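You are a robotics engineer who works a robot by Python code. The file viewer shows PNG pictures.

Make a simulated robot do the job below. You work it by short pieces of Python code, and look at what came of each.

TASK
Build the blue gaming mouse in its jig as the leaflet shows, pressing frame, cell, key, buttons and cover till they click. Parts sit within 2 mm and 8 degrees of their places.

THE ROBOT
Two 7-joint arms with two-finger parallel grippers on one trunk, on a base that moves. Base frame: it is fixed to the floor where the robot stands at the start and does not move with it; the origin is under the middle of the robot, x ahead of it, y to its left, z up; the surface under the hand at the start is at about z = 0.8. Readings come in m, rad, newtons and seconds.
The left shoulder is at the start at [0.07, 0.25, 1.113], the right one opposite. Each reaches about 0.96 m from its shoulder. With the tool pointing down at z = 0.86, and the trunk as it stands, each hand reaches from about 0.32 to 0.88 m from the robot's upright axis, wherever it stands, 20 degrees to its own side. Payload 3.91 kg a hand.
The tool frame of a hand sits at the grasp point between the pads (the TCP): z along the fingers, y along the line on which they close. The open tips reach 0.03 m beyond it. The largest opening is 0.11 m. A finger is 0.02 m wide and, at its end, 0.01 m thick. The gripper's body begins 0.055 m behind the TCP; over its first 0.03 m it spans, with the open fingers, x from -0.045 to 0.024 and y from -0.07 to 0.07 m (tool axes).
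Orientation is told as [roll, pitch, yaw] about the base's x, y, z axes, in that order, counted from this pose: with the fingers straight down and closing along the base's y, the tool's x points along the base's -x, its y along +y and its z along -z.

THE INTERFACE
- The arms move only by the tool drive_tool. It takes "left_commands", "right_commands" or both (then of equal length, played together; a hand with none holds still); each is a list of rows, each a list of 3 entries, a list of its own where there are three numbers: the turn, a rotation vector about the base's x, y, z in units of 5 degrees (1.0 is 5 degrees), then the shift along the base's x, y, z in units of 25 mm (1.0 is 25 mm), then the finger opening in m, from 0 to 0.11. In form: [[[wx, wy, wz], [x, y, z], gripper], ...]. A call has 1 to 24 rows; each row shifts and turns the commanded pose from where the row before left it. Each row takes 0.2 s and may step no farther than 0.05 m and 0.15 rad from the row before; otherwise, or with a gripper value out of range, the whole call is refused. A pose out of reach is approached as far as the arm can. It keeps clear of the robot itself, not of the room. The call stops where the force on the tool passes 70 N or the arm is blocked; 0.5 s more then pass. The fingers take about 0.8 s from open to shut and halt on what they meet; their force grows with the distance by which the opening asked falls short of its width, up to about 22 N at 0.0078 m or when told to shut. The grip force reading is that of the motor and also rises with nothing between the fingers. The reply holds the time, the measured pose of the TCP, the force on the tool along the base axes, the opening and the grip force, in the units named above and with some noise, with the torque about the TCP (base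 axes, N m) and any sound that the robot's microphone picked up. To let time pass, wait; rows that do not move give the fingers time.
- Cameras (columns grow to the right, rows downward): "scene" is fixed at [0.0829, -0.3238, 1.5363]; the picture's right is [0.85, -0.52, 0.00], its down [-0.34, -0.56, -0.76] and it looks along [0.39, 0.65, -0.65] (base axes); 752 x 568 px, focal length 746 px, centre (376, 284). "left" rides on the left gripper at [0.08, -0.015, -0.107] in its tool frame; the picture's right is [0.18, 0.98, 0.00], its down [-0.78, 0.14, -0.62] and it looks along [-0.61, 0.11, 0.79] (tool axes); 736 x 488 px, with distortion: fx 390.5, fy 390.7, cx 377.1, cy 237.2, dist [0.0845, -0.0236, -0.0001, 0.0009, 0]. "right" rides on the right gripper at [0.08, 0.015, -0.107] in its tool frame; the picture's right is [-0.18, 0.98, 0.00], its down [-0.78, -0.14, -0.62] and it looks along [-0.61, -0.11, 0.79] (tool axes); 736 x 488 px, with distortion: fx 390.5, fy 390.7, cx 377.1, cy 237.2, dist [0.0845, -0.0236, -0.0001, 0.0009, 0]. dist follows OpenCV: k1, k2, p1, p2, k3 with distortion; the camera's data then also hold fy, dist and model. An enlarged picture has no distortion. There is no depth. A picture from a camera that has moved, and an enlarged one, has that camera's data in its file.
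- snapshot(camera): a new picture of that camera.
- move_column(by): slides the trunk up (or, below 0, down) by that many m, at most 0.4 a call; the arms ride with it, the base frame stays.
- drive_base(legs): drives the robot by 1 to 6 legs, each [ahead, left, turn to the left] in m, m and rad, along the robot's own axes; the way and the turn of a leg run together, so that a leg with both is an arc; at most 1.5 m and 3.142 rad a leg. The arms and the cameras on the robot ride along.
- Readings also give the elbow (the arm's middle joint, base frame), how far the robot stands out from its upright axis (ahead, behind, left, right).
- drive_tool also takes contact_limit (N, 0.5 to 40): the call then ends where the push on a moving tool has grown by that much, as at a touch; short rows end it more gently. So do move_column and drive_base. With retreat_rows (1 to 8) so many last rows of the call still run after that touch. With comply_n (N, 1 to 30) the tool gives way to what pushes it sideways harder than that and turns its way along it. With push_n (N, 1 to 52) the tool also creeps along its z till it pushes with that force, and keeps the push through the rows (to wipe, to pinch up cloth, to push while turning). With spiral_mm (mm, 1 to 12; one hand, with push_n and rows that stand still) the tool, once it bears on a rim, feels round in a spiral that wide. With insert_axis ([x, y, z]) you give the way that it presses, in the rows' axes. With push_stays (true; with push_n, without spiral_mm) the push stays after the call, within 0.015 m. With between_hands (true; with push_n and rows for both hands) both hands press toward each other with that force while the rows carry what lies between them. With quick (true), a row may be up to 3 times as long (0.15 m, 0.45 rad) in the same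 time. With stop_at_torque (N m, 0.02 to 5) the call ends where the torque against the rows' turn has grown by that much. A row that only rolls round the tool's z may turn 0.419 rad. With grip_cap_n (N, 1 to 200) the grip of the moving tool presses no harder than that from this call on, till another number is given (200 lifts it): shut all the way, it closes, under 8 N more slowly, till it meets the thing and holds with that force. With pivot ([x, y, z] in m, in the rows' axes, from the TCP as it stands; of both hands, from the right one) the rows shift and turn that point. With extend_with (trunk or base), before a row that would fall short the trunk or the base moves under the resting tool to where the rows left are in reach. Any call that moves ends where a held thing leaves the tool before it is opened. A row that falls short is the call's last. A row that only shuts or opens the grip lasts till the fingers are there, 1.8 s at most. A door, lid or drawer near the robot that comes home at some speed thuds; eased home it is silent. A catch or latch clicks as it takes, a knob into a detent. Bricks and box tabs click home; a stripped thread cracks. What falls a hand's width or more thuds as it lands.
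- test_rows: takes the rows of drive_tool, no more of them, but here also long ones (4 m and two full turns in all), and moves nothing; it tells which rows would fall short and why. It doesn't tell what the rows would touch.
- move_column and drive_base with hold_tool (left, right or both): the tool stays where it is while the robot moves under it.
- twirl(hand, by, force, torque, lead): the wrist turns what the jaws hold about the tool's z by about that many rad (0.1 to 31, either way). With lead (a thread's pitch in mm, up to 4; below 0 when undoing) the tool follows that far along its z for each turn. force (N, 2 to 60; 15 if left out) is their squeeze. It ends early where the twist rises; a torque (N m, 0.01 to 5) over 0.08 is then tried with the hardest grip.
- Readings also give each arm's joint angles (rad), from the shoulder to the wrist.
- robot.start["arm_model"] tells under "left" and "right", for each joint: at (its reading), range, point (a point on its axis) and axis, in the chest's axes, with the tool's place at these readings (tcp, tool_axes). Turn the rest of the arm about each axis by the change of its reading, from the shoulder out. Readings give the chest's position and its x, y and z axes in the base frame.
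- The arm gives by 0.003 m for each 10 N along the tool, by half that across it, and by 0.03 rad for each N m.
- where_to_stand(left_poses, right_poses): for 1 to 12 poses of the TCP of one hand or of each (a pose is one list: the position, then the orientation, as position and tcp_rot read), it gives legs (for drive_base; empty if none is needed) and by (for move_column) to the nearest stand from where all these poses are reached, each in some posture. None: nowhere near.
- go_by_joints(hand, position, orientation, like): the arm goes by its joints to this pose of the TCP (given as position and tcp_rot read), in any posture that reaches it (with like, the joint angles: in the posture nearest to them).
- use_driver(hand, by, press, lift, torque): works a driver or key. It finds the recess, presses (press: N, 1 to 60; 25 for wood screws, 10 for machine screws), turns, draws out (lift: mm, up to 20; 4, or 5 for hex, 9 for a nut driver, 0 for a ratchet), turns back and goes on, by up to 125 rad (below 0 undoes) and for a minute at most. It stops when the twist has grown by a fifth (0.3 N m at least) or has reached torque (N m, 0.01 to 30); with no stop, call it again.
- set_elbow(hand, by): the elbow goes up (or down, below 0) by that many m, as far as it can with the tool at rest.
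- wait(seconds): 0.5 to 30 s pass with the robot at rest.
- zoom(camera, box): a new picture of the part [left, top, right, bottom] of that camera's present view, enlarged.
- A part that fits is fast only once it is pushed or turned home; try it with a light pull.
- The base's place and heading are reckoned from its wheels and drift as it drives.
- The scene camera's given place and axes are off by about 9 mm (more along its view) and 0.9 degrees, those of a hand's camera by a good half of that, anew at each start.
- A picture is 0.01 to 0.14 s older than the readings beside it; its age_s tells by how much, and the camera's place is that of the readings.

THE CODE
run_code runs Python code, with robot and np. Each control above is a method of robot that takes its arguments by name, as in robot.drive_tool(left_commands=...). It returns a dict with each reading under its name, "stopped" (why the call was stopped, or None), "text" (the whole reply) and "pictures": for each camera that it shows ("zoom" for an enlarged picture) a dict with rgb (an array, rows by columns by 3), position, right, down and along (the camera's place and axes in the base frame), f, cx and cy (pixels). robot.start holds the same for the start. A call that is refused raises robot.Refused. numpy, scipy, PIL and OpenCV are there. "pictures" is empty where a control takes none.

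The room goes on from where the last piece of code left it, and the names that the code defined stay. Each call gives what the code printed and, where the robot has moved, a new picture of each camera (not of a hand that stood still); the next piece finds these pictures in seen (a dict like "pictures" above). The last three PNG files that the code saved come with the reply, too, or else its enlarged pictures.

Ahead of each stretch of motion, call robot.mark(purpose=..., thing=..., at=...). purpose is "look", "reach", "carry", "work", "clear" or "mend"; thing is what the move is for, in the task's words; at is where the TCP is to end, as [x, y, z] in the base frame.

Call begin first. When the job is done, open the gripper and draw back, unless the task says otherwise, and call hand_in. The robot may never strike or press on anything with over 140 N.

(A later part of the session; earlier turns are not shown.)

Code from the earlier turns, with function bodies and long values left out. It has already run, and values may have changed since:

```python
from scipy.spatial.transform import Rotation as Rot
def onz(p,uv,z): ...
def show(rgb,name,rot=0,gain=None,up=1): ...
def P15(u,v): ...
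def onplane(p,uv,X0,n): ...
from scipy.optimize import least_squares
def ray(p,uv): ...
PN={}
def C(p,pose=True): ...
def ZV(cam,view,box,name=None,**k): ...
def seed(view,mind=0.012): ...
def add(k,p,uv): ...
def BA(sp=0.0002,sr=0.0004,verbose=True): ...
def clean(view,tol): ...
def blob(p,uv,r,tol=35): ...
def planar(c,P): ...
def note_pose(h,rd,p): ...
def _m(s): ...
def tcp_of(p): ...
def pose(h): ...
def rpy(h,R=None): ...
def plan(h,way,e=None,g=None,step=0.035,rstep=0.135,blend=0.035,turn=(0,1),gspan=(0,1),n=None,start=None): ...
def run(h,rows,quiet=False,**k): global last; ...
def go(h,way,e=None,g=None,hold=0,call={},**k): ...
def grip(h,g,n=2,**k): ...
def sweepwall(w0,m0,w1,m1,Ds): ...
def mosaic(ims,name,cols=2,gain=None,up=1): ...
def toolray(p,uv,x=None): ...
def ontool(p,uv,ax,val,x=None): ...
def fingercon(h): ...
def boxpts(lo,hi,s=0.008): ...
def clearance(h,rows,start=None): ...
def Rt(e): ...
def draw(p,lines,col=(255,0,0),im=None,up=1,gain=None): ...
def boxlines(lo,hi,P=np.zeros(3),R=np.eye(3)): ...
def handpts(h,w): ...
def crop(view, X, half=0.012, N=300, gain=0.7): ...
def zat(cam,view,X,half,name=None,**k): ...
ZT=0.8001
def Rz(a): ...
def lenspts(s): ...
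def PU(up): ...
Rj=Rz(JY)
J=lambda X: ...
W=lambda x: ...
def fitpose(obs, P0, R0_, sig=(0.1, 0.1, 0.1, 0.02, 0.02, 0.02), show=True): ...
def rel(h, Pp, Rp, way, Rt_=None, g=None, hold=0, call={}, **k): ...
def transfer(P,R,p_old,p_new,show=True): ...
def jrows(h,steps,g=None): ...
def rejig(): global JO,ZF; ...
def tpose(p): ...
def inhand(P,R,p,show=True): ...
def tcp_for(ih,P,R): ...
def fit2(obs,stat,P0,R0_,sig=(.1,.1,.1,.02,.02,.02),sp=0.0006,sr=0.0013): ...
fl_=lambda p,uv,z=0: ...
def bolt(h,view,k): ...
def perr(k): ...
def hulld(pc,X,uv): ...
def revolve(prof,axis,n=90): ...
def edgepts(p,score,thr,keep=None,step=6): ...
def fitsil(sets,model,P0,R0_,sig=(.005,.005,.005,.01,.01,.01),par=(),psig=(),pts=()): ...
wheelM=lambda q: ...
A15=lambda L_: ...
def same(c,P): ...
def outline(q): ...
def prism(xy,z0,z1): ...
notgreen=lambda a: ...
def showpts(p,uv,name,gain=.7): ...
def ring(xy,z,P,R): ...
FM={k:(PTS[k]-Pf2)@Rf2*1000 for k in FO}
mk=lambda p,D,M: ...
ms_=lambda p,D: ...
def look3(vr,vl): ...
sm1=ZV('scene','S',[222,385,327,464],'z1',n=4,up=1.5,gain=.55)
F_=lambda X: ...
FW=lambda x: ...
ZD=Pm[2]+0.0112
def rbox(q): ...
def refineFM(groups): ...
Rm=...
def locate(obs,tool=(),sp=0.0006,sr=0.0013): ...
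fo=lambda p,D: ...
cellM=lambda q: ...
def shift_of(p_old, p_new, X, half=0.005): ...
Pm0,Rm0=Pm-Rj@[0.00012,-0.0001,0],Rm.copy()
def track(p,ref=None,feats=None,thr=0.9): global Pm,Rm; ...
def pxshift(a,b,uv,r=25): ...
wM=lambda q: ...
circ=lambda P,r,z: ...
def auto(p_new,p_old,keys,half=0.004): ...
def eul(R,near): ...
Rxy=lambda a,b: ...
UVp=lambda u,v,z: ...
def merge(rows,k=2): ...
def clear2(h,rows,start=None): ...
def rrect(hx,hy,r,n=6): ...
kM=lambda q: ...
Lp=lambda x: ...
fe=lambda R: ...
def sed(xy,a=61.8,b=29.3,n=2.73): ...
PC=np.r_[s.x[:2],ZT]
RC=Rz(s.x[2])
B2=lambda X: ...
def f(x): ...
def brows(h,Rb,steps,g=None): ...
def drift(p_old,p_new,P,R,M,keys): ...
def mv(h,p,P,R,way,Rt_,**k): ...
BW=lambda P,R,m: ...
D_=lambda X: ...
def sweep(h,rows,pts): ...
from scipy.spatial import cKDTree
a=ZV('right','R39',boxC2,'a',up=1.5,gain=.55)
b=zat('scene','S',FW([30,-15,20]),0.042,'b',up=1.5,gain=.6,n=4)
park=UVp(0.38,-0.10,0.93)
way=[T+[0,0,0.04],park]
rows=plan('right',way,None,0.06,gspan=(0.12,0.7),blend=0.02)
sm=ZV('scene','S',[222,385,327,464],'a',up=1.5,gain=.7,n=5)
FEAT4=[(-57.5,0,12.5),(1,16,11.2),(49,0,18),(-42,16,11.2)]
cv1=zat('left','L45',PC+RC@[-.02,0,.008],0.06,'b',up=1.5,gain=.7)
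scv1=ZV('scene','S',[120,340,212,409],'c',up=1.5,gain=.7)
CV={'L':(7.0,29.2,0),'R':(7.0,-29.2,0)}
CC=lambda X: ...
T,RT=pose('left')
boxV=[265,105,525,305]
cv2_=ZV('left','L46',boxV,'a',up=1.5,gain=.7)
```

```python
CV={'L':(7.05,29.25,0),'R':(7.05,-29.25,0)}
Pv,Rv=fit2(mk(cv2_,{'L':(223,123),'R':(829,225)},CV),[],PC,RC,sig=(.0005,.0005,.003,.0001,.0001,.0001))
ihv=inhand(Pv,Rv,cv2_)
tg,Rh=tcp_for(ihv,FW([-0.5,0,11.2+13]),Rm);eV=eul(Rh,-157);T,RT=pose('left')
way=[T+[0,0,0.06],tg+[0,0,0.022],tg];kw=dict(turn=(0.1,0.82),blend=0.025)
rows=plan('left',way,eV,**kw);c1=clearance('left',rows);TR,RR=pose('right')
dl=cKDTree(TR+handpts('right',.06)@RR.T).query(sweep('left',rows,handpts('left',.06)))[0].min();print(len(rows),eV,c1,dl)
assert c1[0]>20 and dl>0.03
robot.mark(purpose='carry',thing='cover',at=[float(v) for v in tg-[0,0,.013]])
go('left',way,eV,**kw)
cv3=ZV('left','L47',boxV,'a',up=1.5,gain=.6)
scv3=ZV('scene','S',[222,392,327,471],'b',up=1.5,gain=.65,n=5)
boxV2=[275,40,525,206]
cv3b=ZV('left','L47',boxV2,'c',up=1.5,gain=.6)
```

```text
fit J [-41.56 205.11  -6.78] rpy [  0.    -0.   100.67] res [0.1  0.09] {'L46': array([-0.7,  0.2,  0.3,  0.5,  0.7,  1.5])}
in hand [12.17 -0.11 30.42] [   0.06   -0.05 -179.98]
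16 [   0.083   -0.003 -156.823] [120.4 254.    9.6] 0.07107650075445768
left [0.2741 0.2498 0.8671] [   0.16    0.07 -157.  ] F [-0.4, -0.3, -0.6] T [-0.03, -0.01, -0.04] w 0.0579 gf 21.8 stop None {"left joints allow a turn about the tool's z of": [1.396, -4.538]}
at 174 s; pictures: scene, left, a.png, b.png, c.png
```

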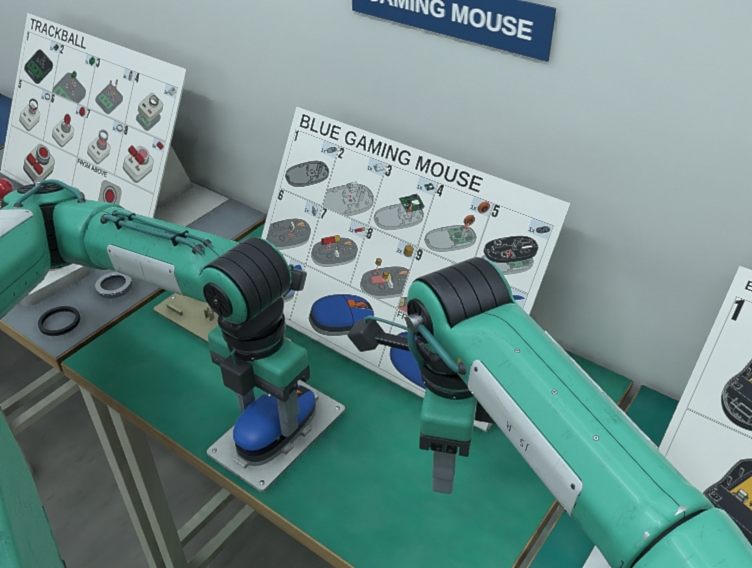

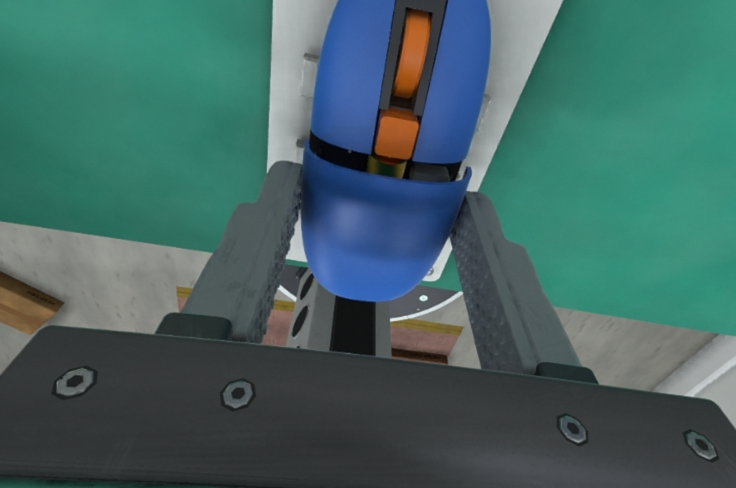

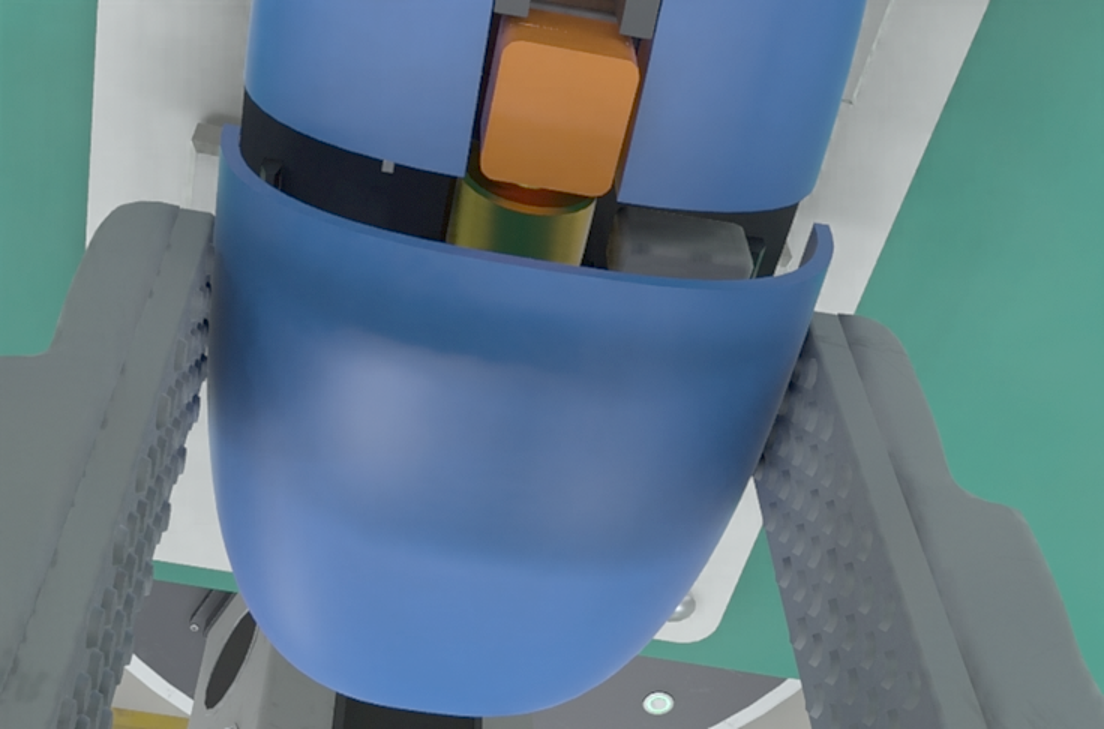

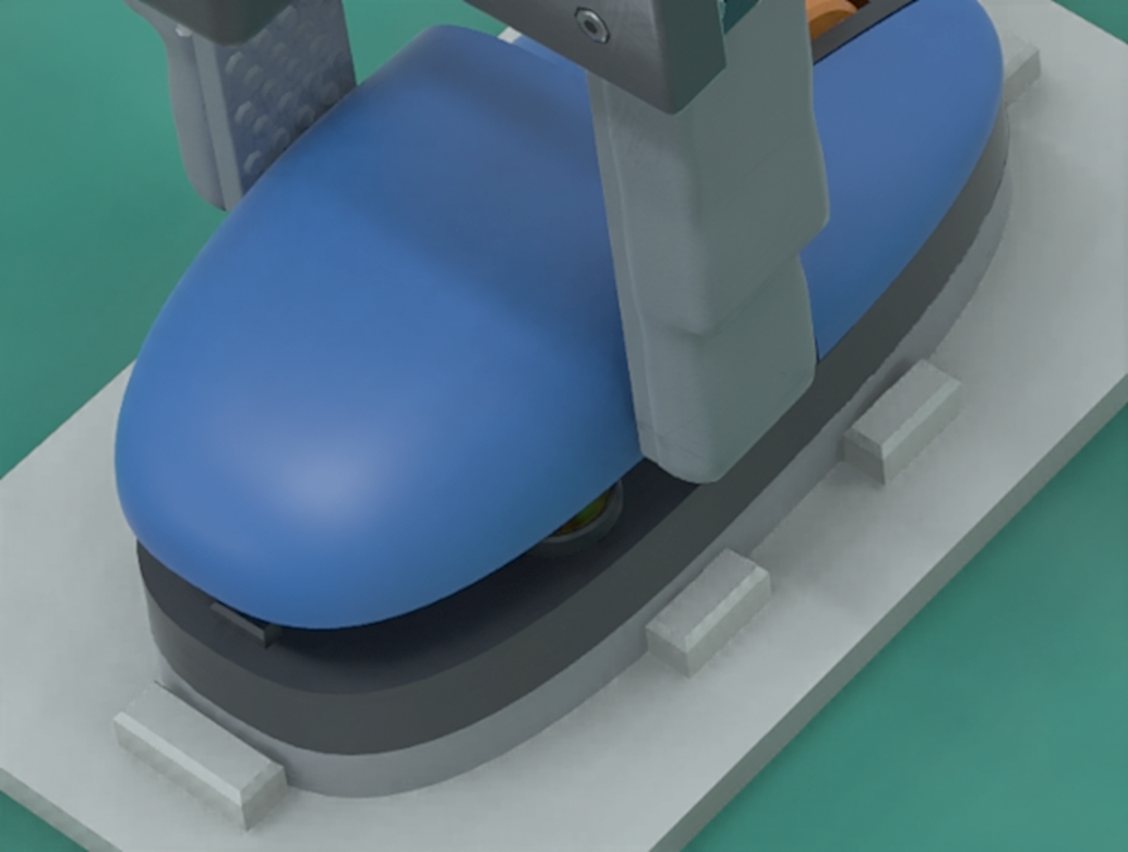

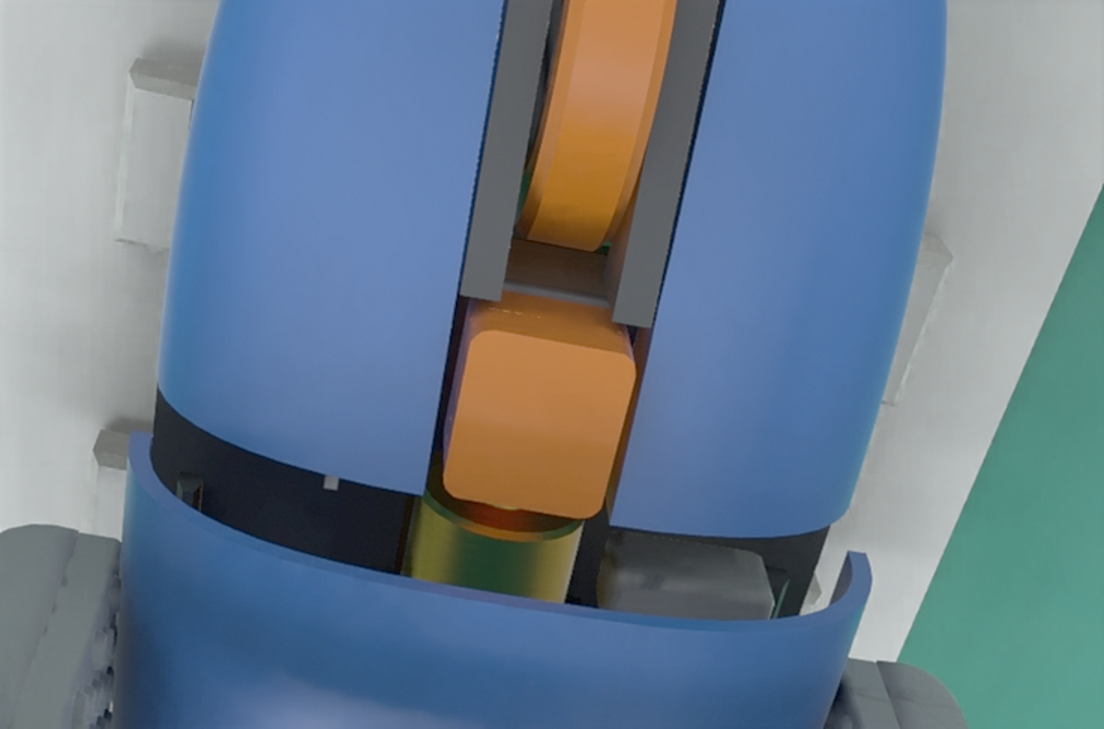

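```python
FM.update(AtL=np.array([7.72,7.3,28.65]),AtR=np.array([7.85,-7.25,28.65]),BL=np.array([7.65,29.3,11.2]))
def fitcov(obs,stat,ps,rim,P0,R0_,sig=(.003,.003,.003,.0015,.0015,.0015),sp=0.0007,sr=0.0013):
    v=obs[0][0]['view'];pri=np.r_[sig,[sr]*3+[sp]*3];cs=C(ps);rr=[ray(cs,P15(*x)) for x in rim]
    def f(x):
        PN[v]=x[6:];R=Rot.from_rotvec(x[:3]).as_matrix()@R0_;P=P0+x[3:6];e=[]
        for j,(p,uv,m) in enumerate(obs+stat):
            o,d=ray(C(p),uv);X=BW(P,R,m) if j<len(obs) else m;e.append(np.cross(X-o,d)/1e-4)
        X=np.array([((o+d*((P-o)@R[:,2])/(d@R[:,2]))-P)@R*1000 for o,d in rr])
        return np.concatenate(e+[sed(X)/.12,x/pri])
    s=least_squares(f,np.zeros(12),x_scale=1e-3);f(s.x);R=Rot.from_rotvec(s.x[:3]).as_matrix()@R0_;P=P0+s.x[3:6];n=3*len(obs+stat)
    print('cover',F_(P),fe(R),'tail',F_(BW(P,R,(-61.8,0,0))),'res',np.round(np.linalg.norm(s.fun[:n].reshape(-1,3),axis=1)/10,2),np.round(s.fun[n:-12]*.12,2));return P,R
st=fo(cv3b,{'railL':(460,293),'railR':(652,328),'AtL':(421,495),'AtR':(609,526)})
P2,R2=transfer(Pv,Rv,cv2_,cv3)
P3,R3=fitcov(mk(cv3b,{'L':(132,432),'R':(866,553)},CV),st,scv3,[(160,563),(210,597),(270,622),(330,629),(390,619),(450,596),(520,555),(590,503),(635,467)],P2,R2)
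inhand(P3,R3,cv3)
print('deck rim check',np.round(sed(np.array([F_(onz(C(sm),P15(*x),ZD)) for x in[(160,682),(210,732),(270,760),(340,770),(400,762),(460,739),(530,696),(600,642),(700,551)]])),2))
```

```text
carried J [-17.67  -0.    29.84] rpy [-0.1  -0.12  1.9 ]
cover [-0.81  0.29 22.62] [-0.08 -0.22 -0.01] tail [-62.61   0.31  22.38] res [0.1  0.16 0.14 0.18 0.18 0.16] [ 0.07  0.08 -0.12  0.01  0.1   0.12 -0.05 -0.17  0.02]
in hand [11.94 -0.06 30.8 ] [   0.04   -0.21 -179.83]
deck rim check [ 0.47  1.34  1.02  0.81  0.86  0.64  0.05 -0.38 -0.64]
at 174 s; pictures: none, as the robot has not moved
```

```python
print('deck rim check',np.round(sed(np.array([F_(onz(C(scv3),P15(*x),ZD)) for x in[(200,650),(250,681),(320,694),(400,685),(470,657),(550,605),(650,523)]])),2))
run('left',brows('left',Rm,[(0.5,-0.25,-4.2,0,0.15,0),(0.1,-0.05,-3.2)]))
scv4=ZV('scene','S',[222,392,327,471],'b',up=1.5,gain=.6,n=5)
cv4=ZV('left','L48',boxV2,'c',up=1.5,gain=.55)
```

```text
deck rim check [ 1.3   1.54  0.81  0.64  0.38 -0.23 -0.55]
left [0.2757 0.2499 0.8595] [   0.12    0.09 -156.97] F [-0.2, -1.0, -0.7] T [-0.02, 0.02, 0.0] w 0.0579 gf 21.9 stop None {"left joints allow a turn about the tool's z of": [1.396, -4.538]}
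at 174 s; pictures: scene, left, b.png, c.png
```

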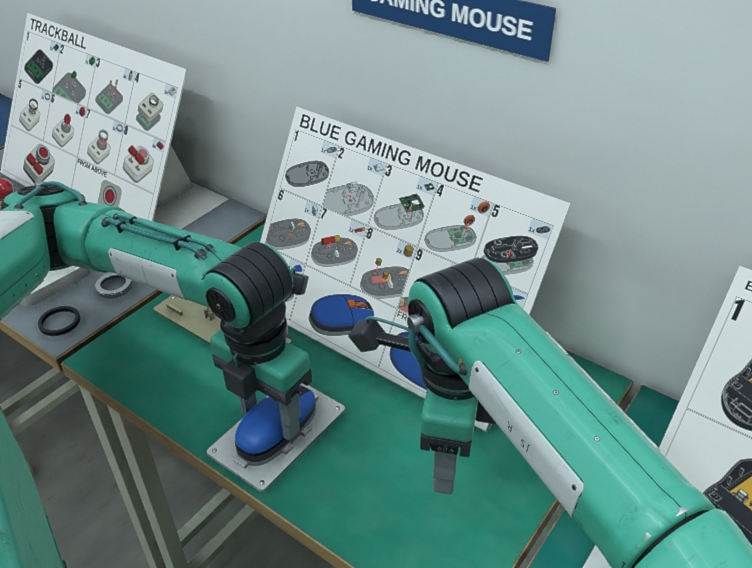

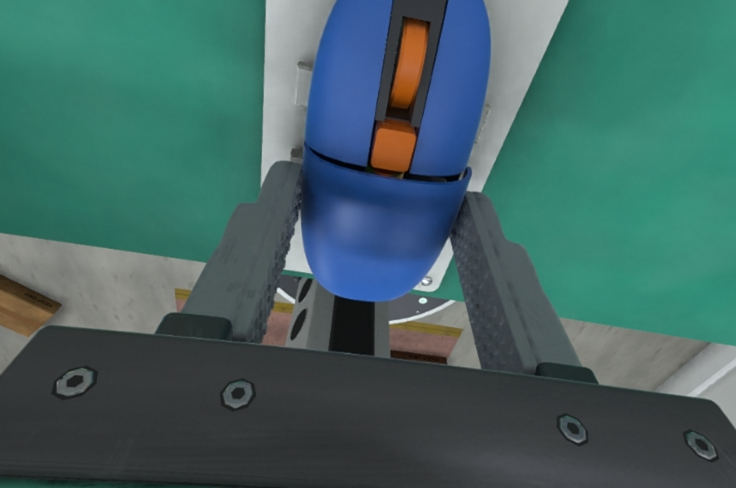

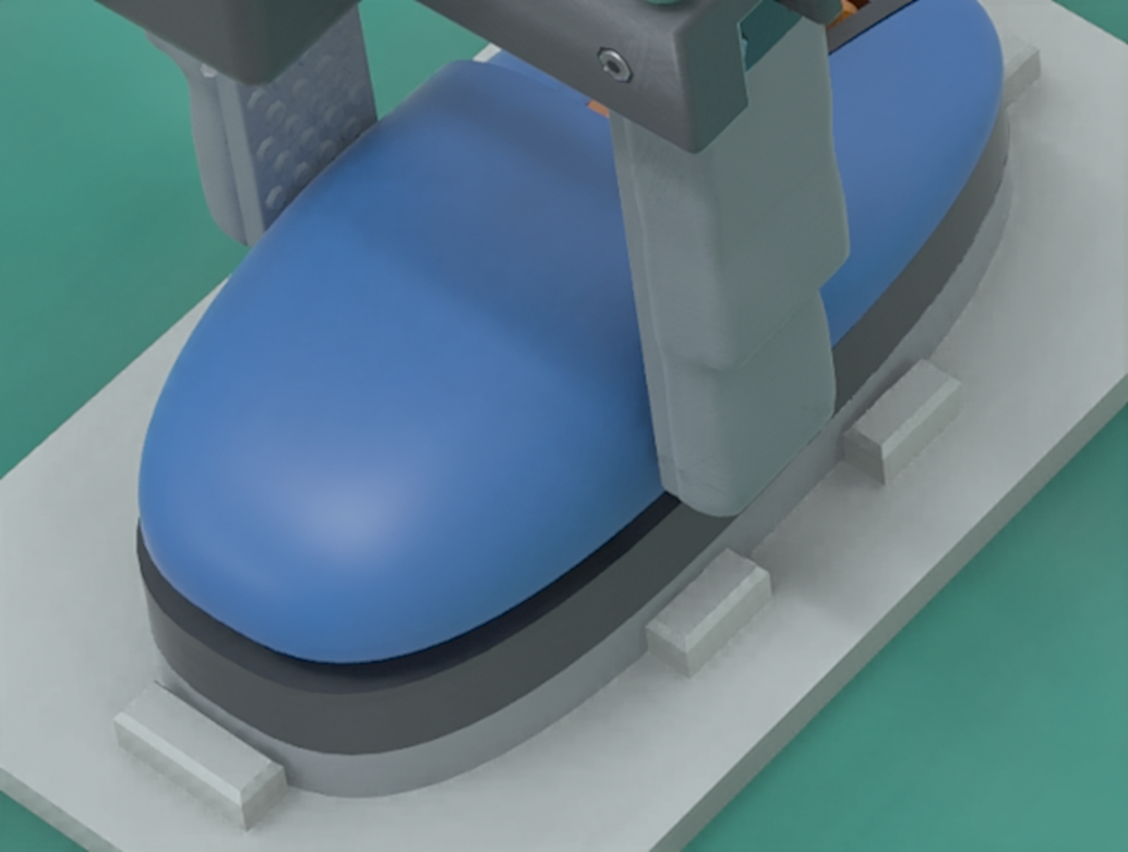

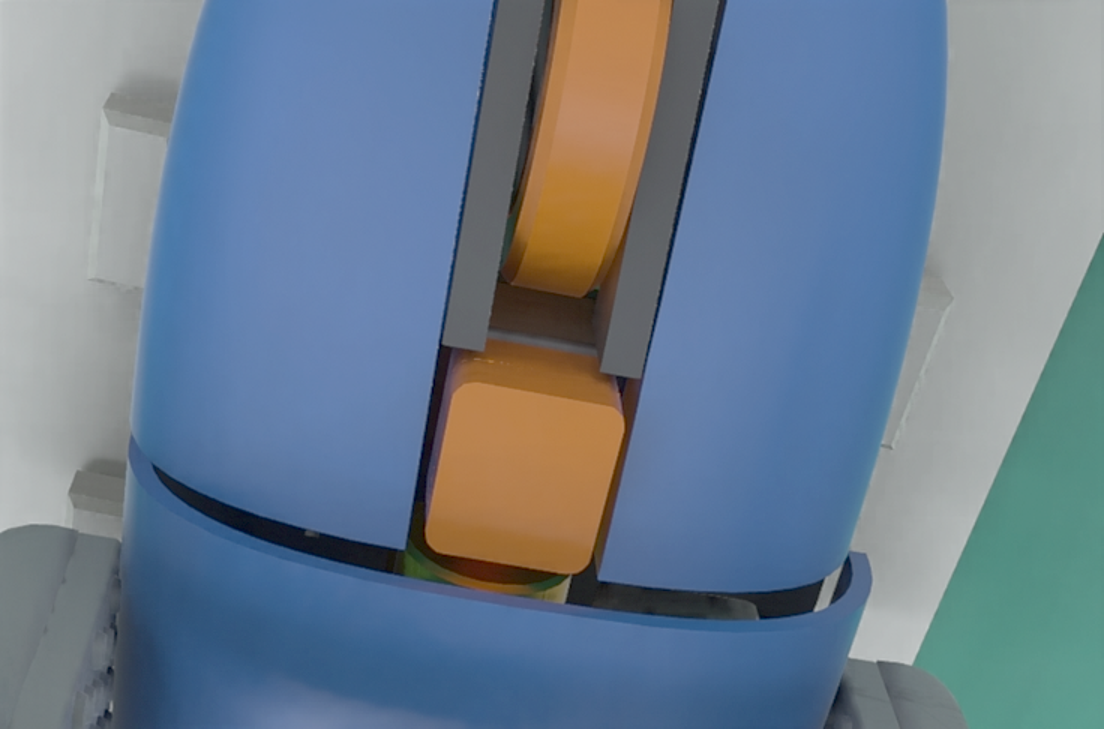

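```python
st=fo(cv4,{'railL':(441,344),'railR':(642,379),'AtL':(405,550),'AtR':(598,581)})
P2,R2=transfer(P3,R3,cv3,cv4)
uv=edgepts(scv4,lambda a:a[...,2]-a[...,0],38,keep=lambda x,y:y>590 or (y>505 and 500<x<650),step=14);rim4=[tuple((x+.5)*1.5-.5) for x in uv];print(len(rim4))
P4,R4=fitcov(mk(cv4,{'L':(132,432),'R':(866,553)},CV),st,scv4,rim4,P2,R2);inhand(P4,R4,cv4)
tt=np.linspace(0,2*np.pi,200);OLp=np.c_[61.8*np.sign(np.cos(tt))*abs(np.cos(tt))**(2/2.73),29.3*np.sign(np.sin(tt))*abs(np.sin(tt))**(2/2.73),0*tt]
im=draw(scv4,[[FW(x+[0,0,11.2]) for x in OLp]],up=3,gain=.5);im=draw(scv4,[[BW(P4,R4,x) for x in OLp if x[0]<7]],col=(0,255,0),im=im,up=3);im=draw(scv4,[[FW(x) for x in OLp]],col=(255,255,0),im=im,up=3)
show(im[850:1620,230:1480],'a')
im=draw(sm,[[FW(x+[0,0,11.2]) for x in OLp]],up=1.5,gain=.5);show(im,'b')
```

```text
carried J [-16.31  -0.49  21.83] rpy [-0.08 -0.3   2.08]
23
cover [ 0.62 -0.63 16.29] [-0.14 -0.48  0.12] tail [-61.17  -0.75  15.77] res [0.05 0.13 0.18 0.17 0.2  0.18] [ 0.05 -0.   -0.02 -0.03 -0.07  0.01  0.    0.    0.06  0.06  0.04  0.06  0.02  0.04  0.04  0.07 -0.   -0.    0.    0.01 -0.09 -0.13 -0.19]
in hand [12.  -0.1 30.7] [  -0.04   -0.48 -179.72]
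at 174 s; pictures: a.png, b.png
```

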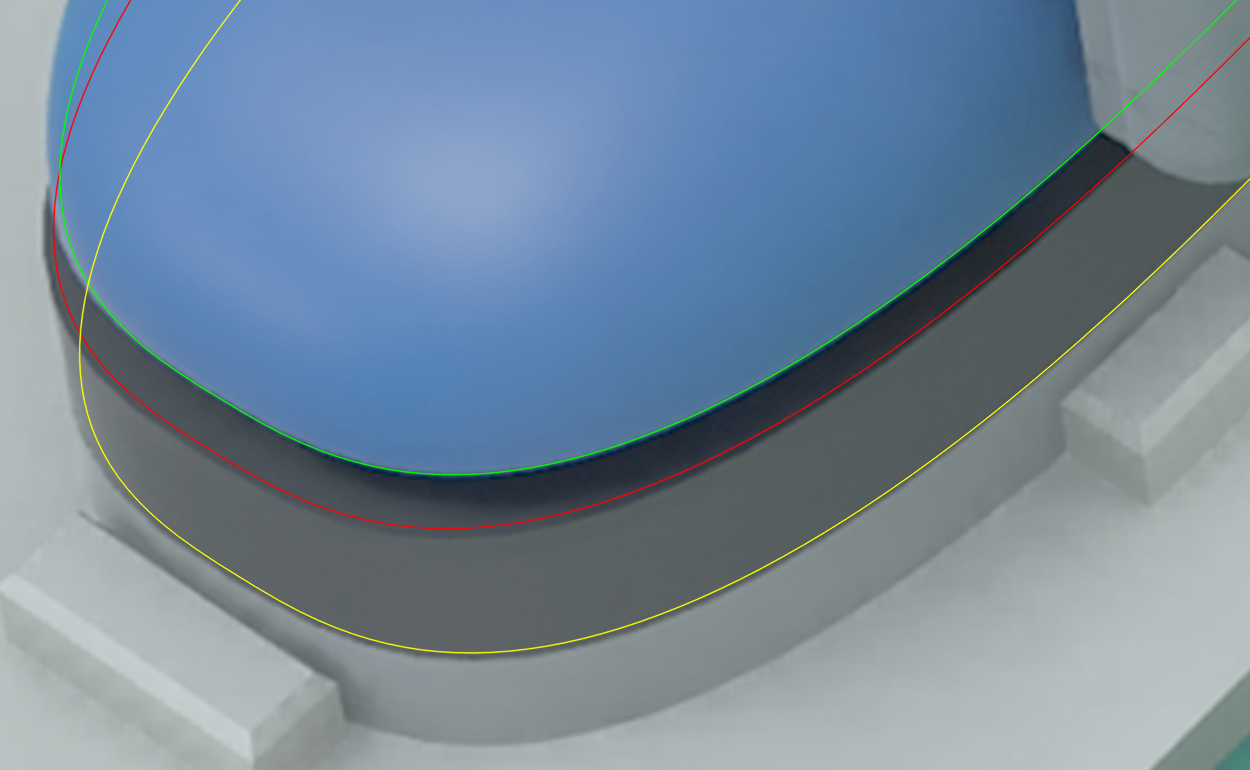

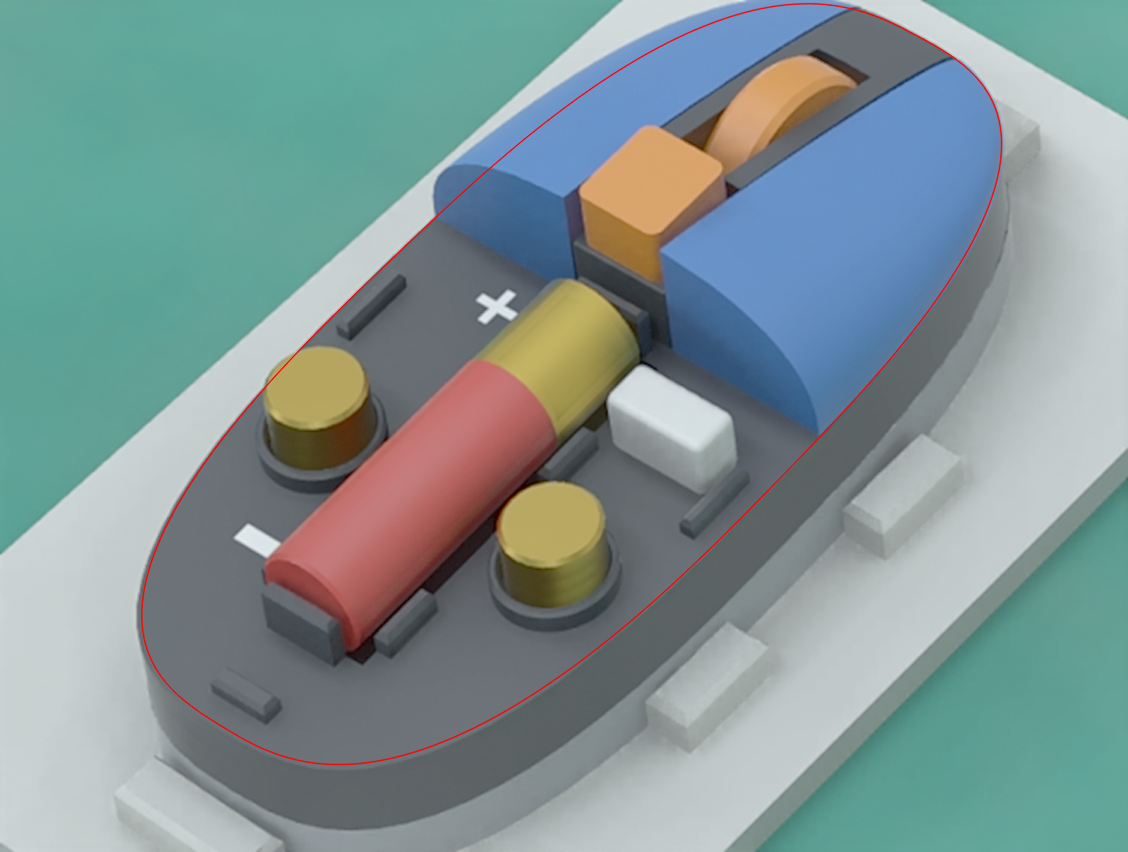

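```python
T,RT=pose('left')
run('left',brows('left',Rm,[(-0.9,0.7,-1.3,0.1,0.25,-0.1),(0,0,-1),(0,0,-1),(0,0,-0.9),(0,0,-0.8)]),contact_limit=2.5,pivot=[0,0,-0.0307])
scv5=ZV('scene','S',[222,392,327,471],'b',up=1.5,gain=.6,n=5)
cv5=ZV('left','L49',boxV2,'c',up=1.5,gain=.55)
```

```text
left [0.2744 0.2503 0.8562] [   0.09   -0.46 -156.88] F [0.8, 0.4, 0.6] T [0.05, -0.04, 0.03] w 0.0579 gf 22.1 stop None {"left joints allow a turn about the tool's z of": [1.396, -4.538]}
at 176 s; pictures: scene, left, b.png, c.png
```

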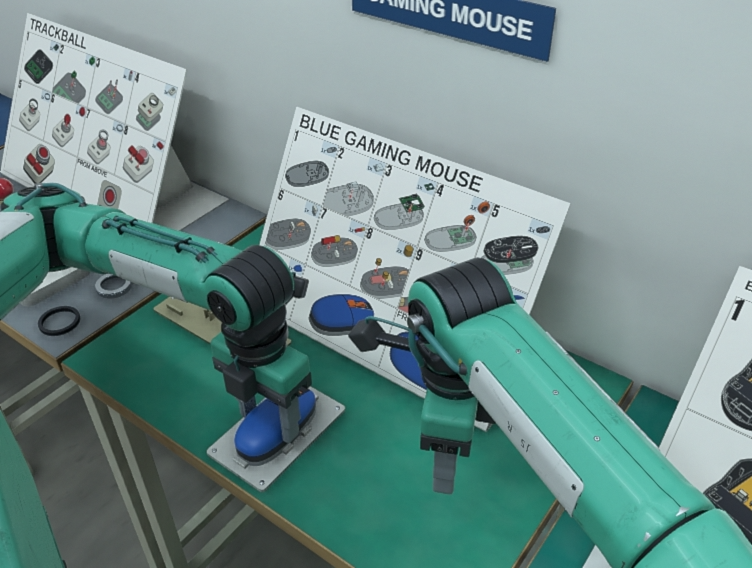

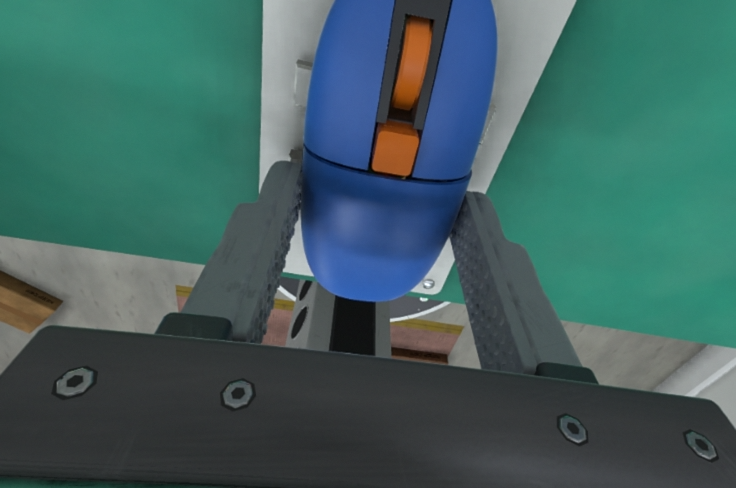

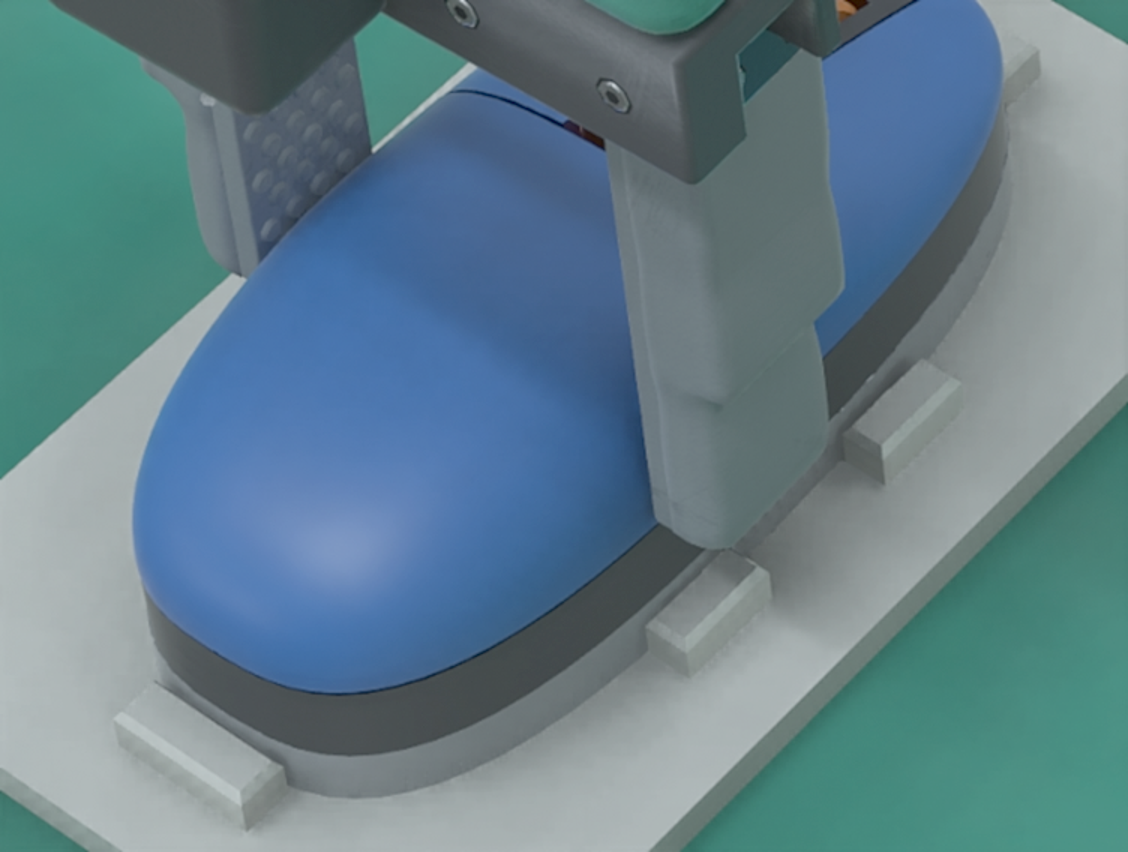

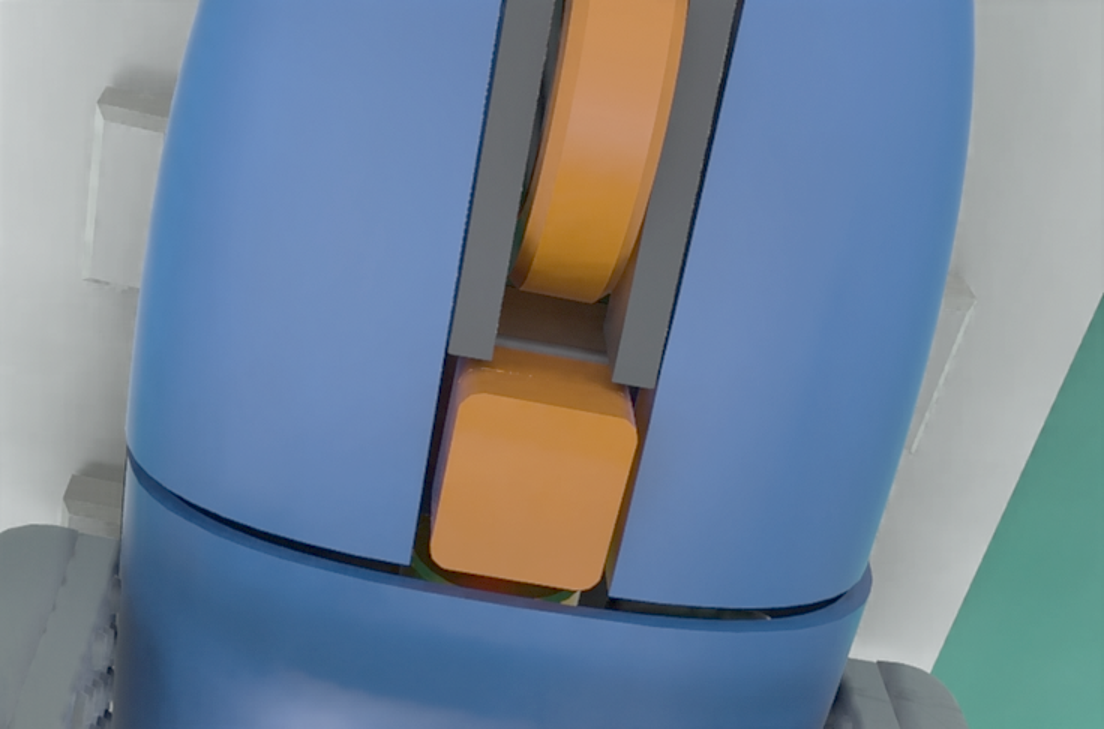

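```python
T,RT=pose('left')
robot.mark(purpose='work',thing='cover',at=[float(v) for v in T-[0,0,.001]])
run('left',brows('left',Rm,[(0,0,-0.9)]*5),contact_limit=10)
scv6=ZV('scene','S',[222,392,327,471],'b',up=1.5,gain=.6,n=5)
cv6=ZV('left','L50',boxV2,'c',up=1.5,gain=.55)
```

```text
left [0.2754 0.2494 0.8555] [   0.02   -0.34 -156.92] F [0.1, 2.1, 9.3] T [0.09, 0.0, -0.06] w 0.0579 gf 22.2 stop None {"left joints allow a turn about the tool's z of": [1.396, -4.538], 'heard': 'snap'}
at 177 s; pictures: scene, b.png, c.png
```

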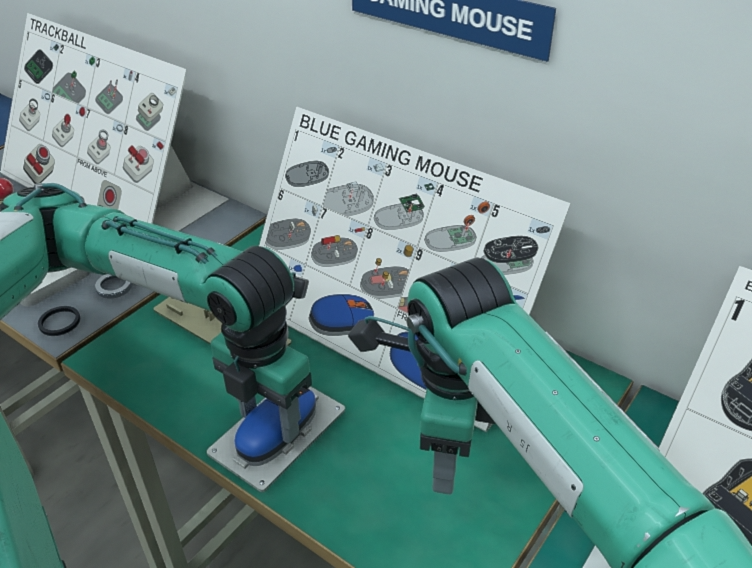

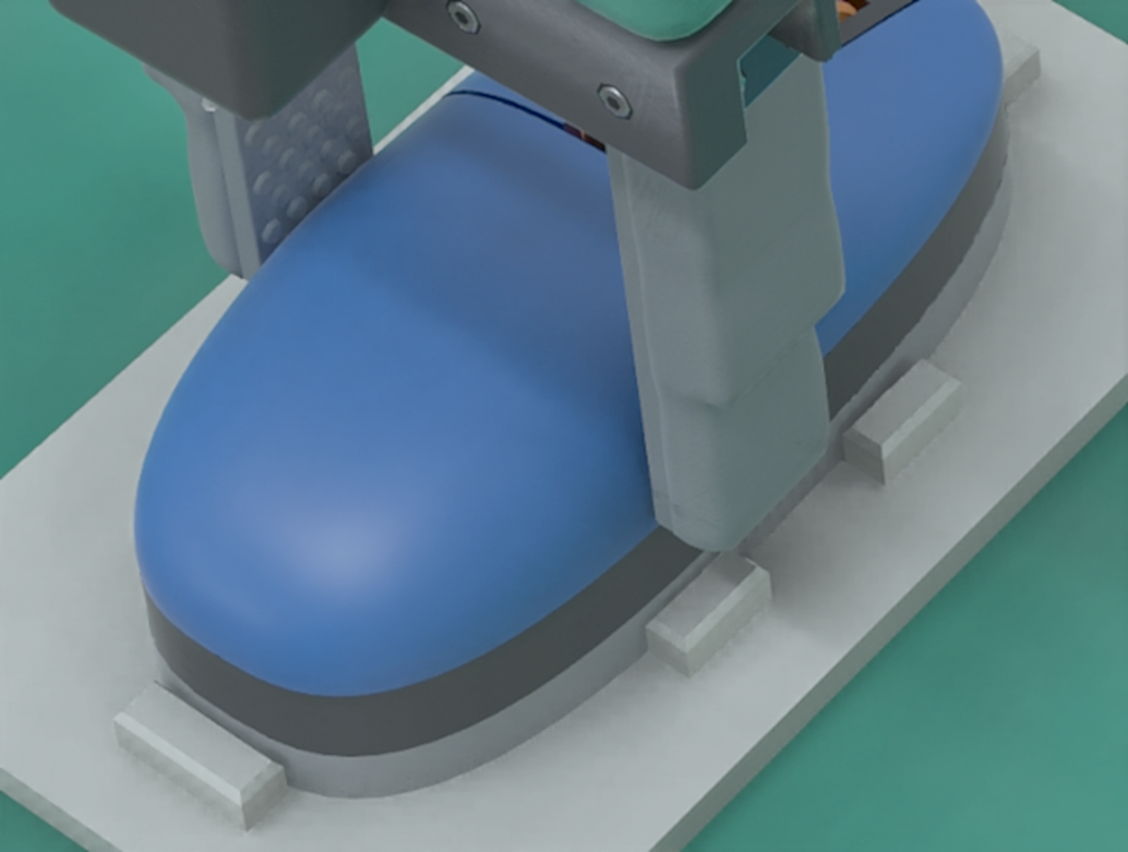

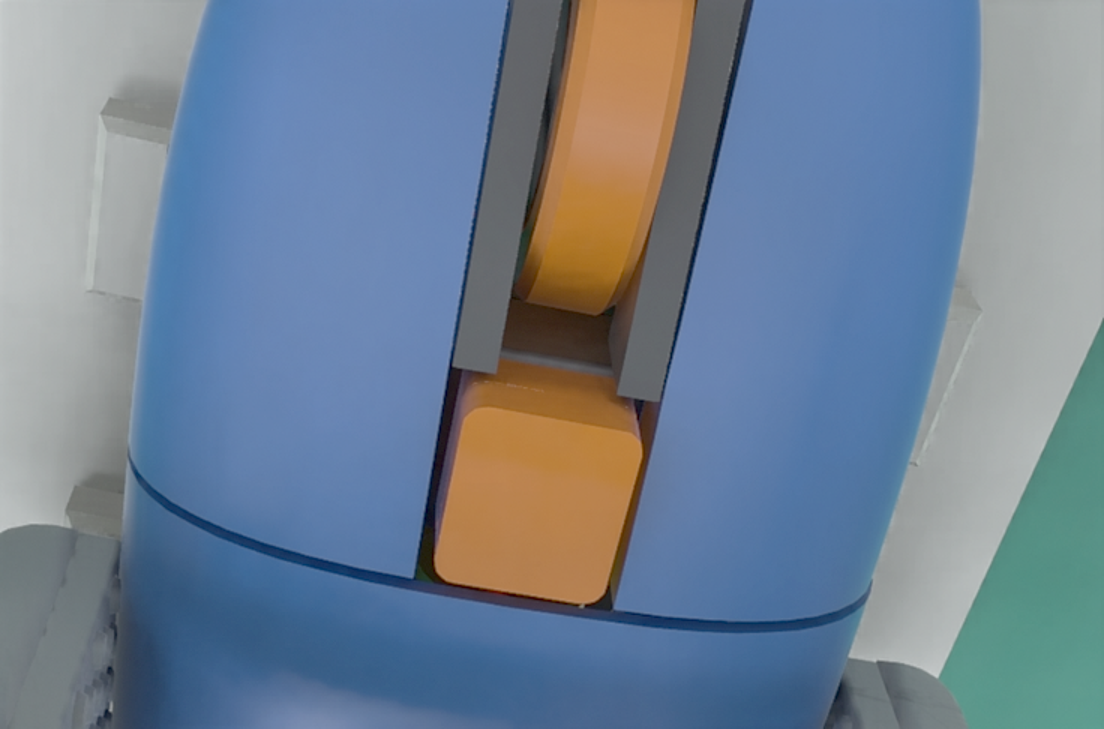

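```python
run('left',brows('left',Rm,[(0,0.1,2.2),(0,0.1,1.8),(0,0,1.1),(0,0,0),(0,0,0)]))
scv7=ZV('scene','S',[222,392,327,471],'b',up=1.5,gain=.6,n=5)
cv7=ZV('left','L51',boxV2,'c',up=1.5,gain=.55)
for nm,x in [('cover rim',(340,695)),('frame/shell',(350,756)),('shell foot',(370,797)),('finger',(715,548)),('wheel',(845,28))]: 
    try: print(nm,pxshift(scv6,scv7,P15(*x),12))
    except Exception as e: pass
print('key in hand view',pxshift(cv6,cv7,P15(620,430),20),'jig block',pxshift(cv6,cv7,P15(108,102),14))
```

```text
left [0.2755 0.2506 0.8564] [   0.12   -0.45 -156.88] F [0.3, -1.0, -2.0] T [-0.06, -0.02, -0.02] w 0.0579 gf 22.2 stop None {'left_mean force': [0.45, -0.71, -1.42], 'right_mean force': [0.16, 0.27, -0.48], "left joints allow a turn about the tool's z of": [1.396, -4.538]}
cover rim [-2.6 -3.8]
frame/shell [-2.4 -3.6]
shell foot [-3.2  0.6]
finger [-0.6 -3.6]
key in hand view [ 0.4 -0.4] jig block [2.  0.2]
at 178 s; pictures: scene, b.png, c.png
```

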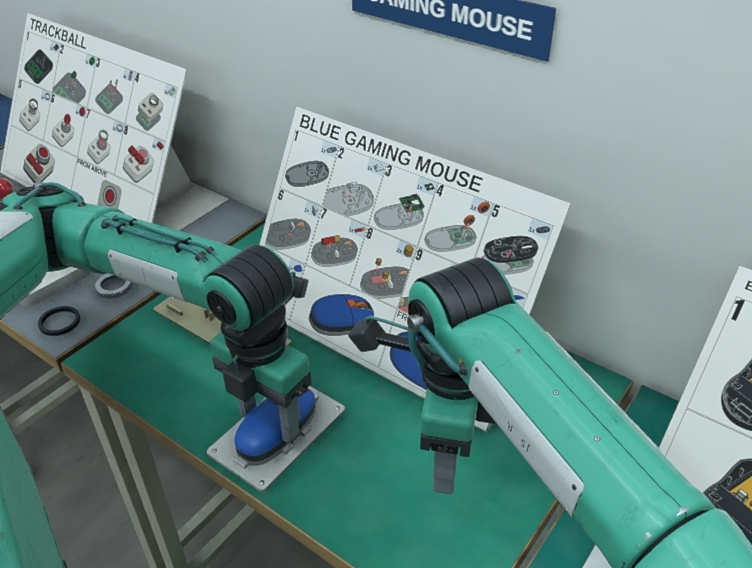

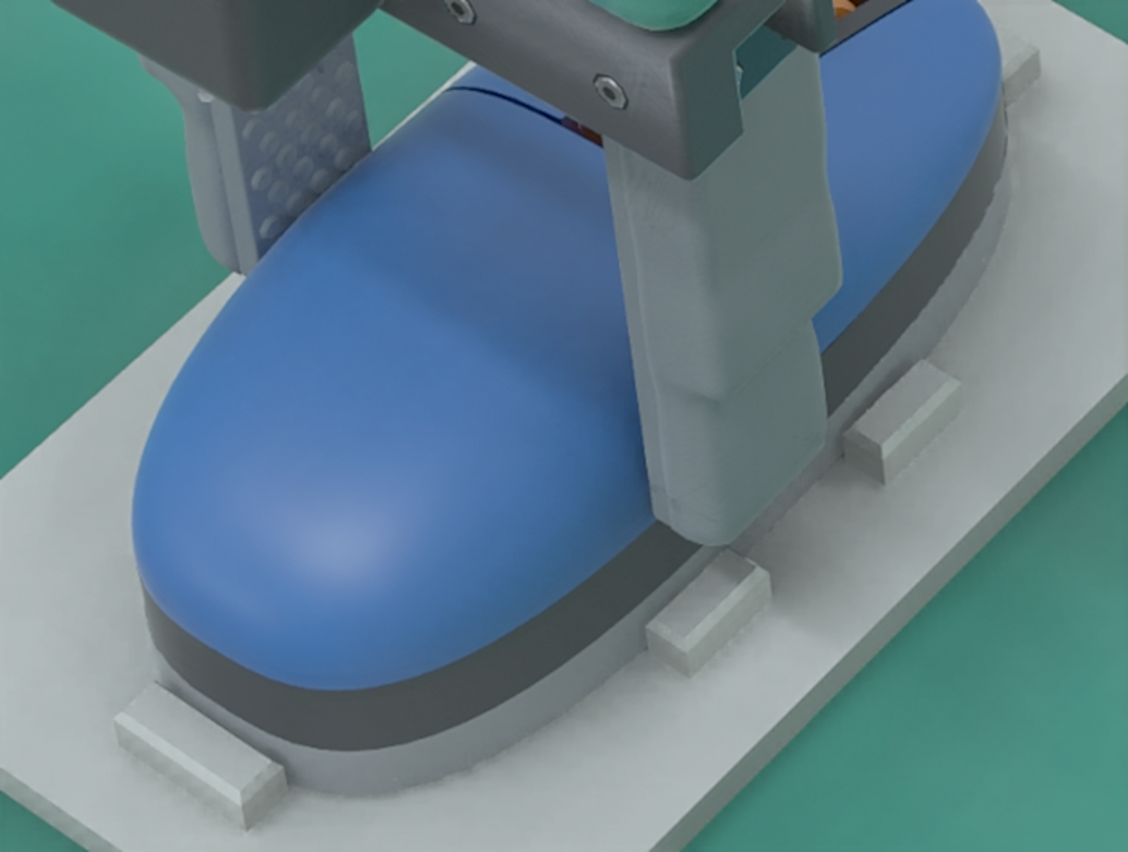

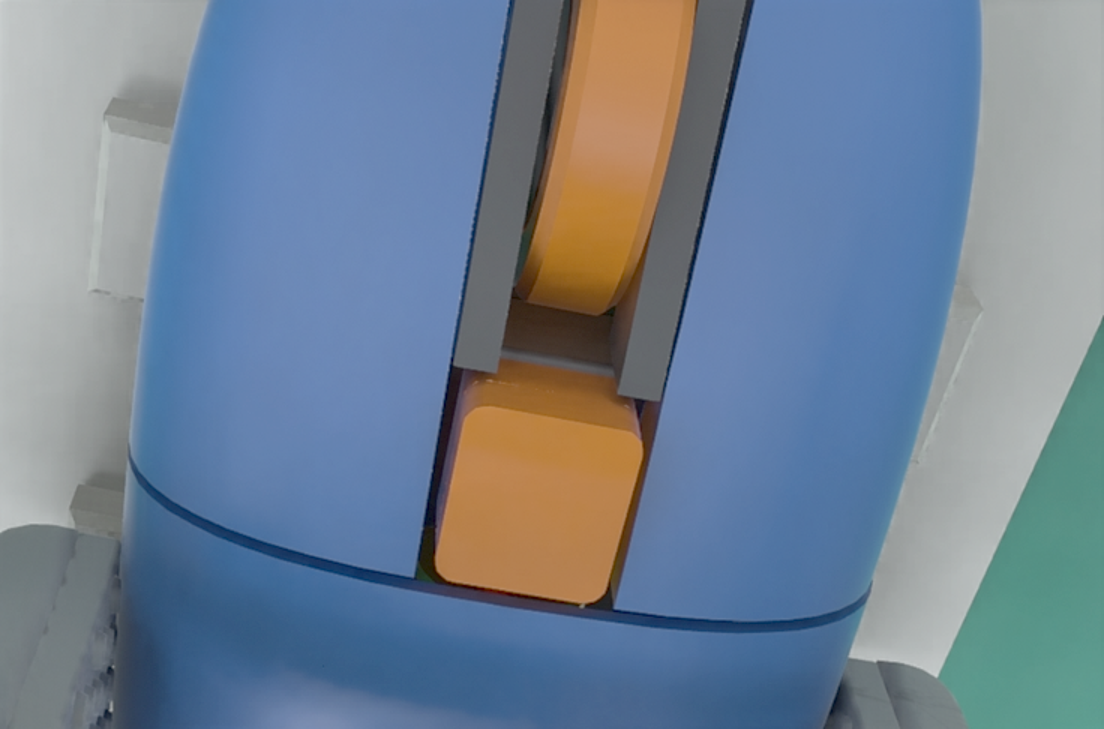

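```python
run('left',brows('left',Rm,[(0,-0.1,-1.1)]),contact_limit=3)
T,RT=pose('left');end=T+Rj@[0.01,0.07,0.11]
robot.mark(purpose='clear',thing='cover',at=[float(v) for v in end])
grip('left',0.074,1)
go('left',[T+[0,0,0.05],end],None,0.074,blend=0.02)
fin=ZV('scene','S',[215,378,335,468],'a',up=1.5,gain=.7,n=6)
lfin=zat('left','L52',FW([0,0,15]),0.085,'b',up=1.5,gain=.7,n=4)
c=ZV('scene','S',[240,95,580,440],'c',up=1.5)
```

```text
left [0.2749 0.2514 0.8557] [   0.12   -0.36 -156.92] F [0.4, 1.1, -0.8] T [0.05, -0.01, -0.01] w 0.0579 gf 22.2 stop None {"left joints allow a turn about the tool's z of": [1.396, -4.538]}
left [0.2751 0.2496 0.8558] [   0.04   -0.42 -156.89] F [-0.1, 0.2, 0.5] T [-0.02, 0.0, -0.02] w 0.0732 gf 0.0 stop None {'left_mean force': [0.39, 0.39, 0.03], 'right_mean force': [0.07, -0.12, 0.01], "left joints allow a turn about the tool's z of": [1.396, -4.538]}
left [0.2578 0.3215 0.9647] [   0.08   -0.41 -156.95] F [0.0, 0.3, -0.1] T [0.01, 0.0, 0.01] w 0.0732 gf 0.1 stop None {"left joints allow a turn about the tool's z of": [1.222, -4.538]}
at 181 s; pictures: scene, left, a.png, b.png, c.png
```

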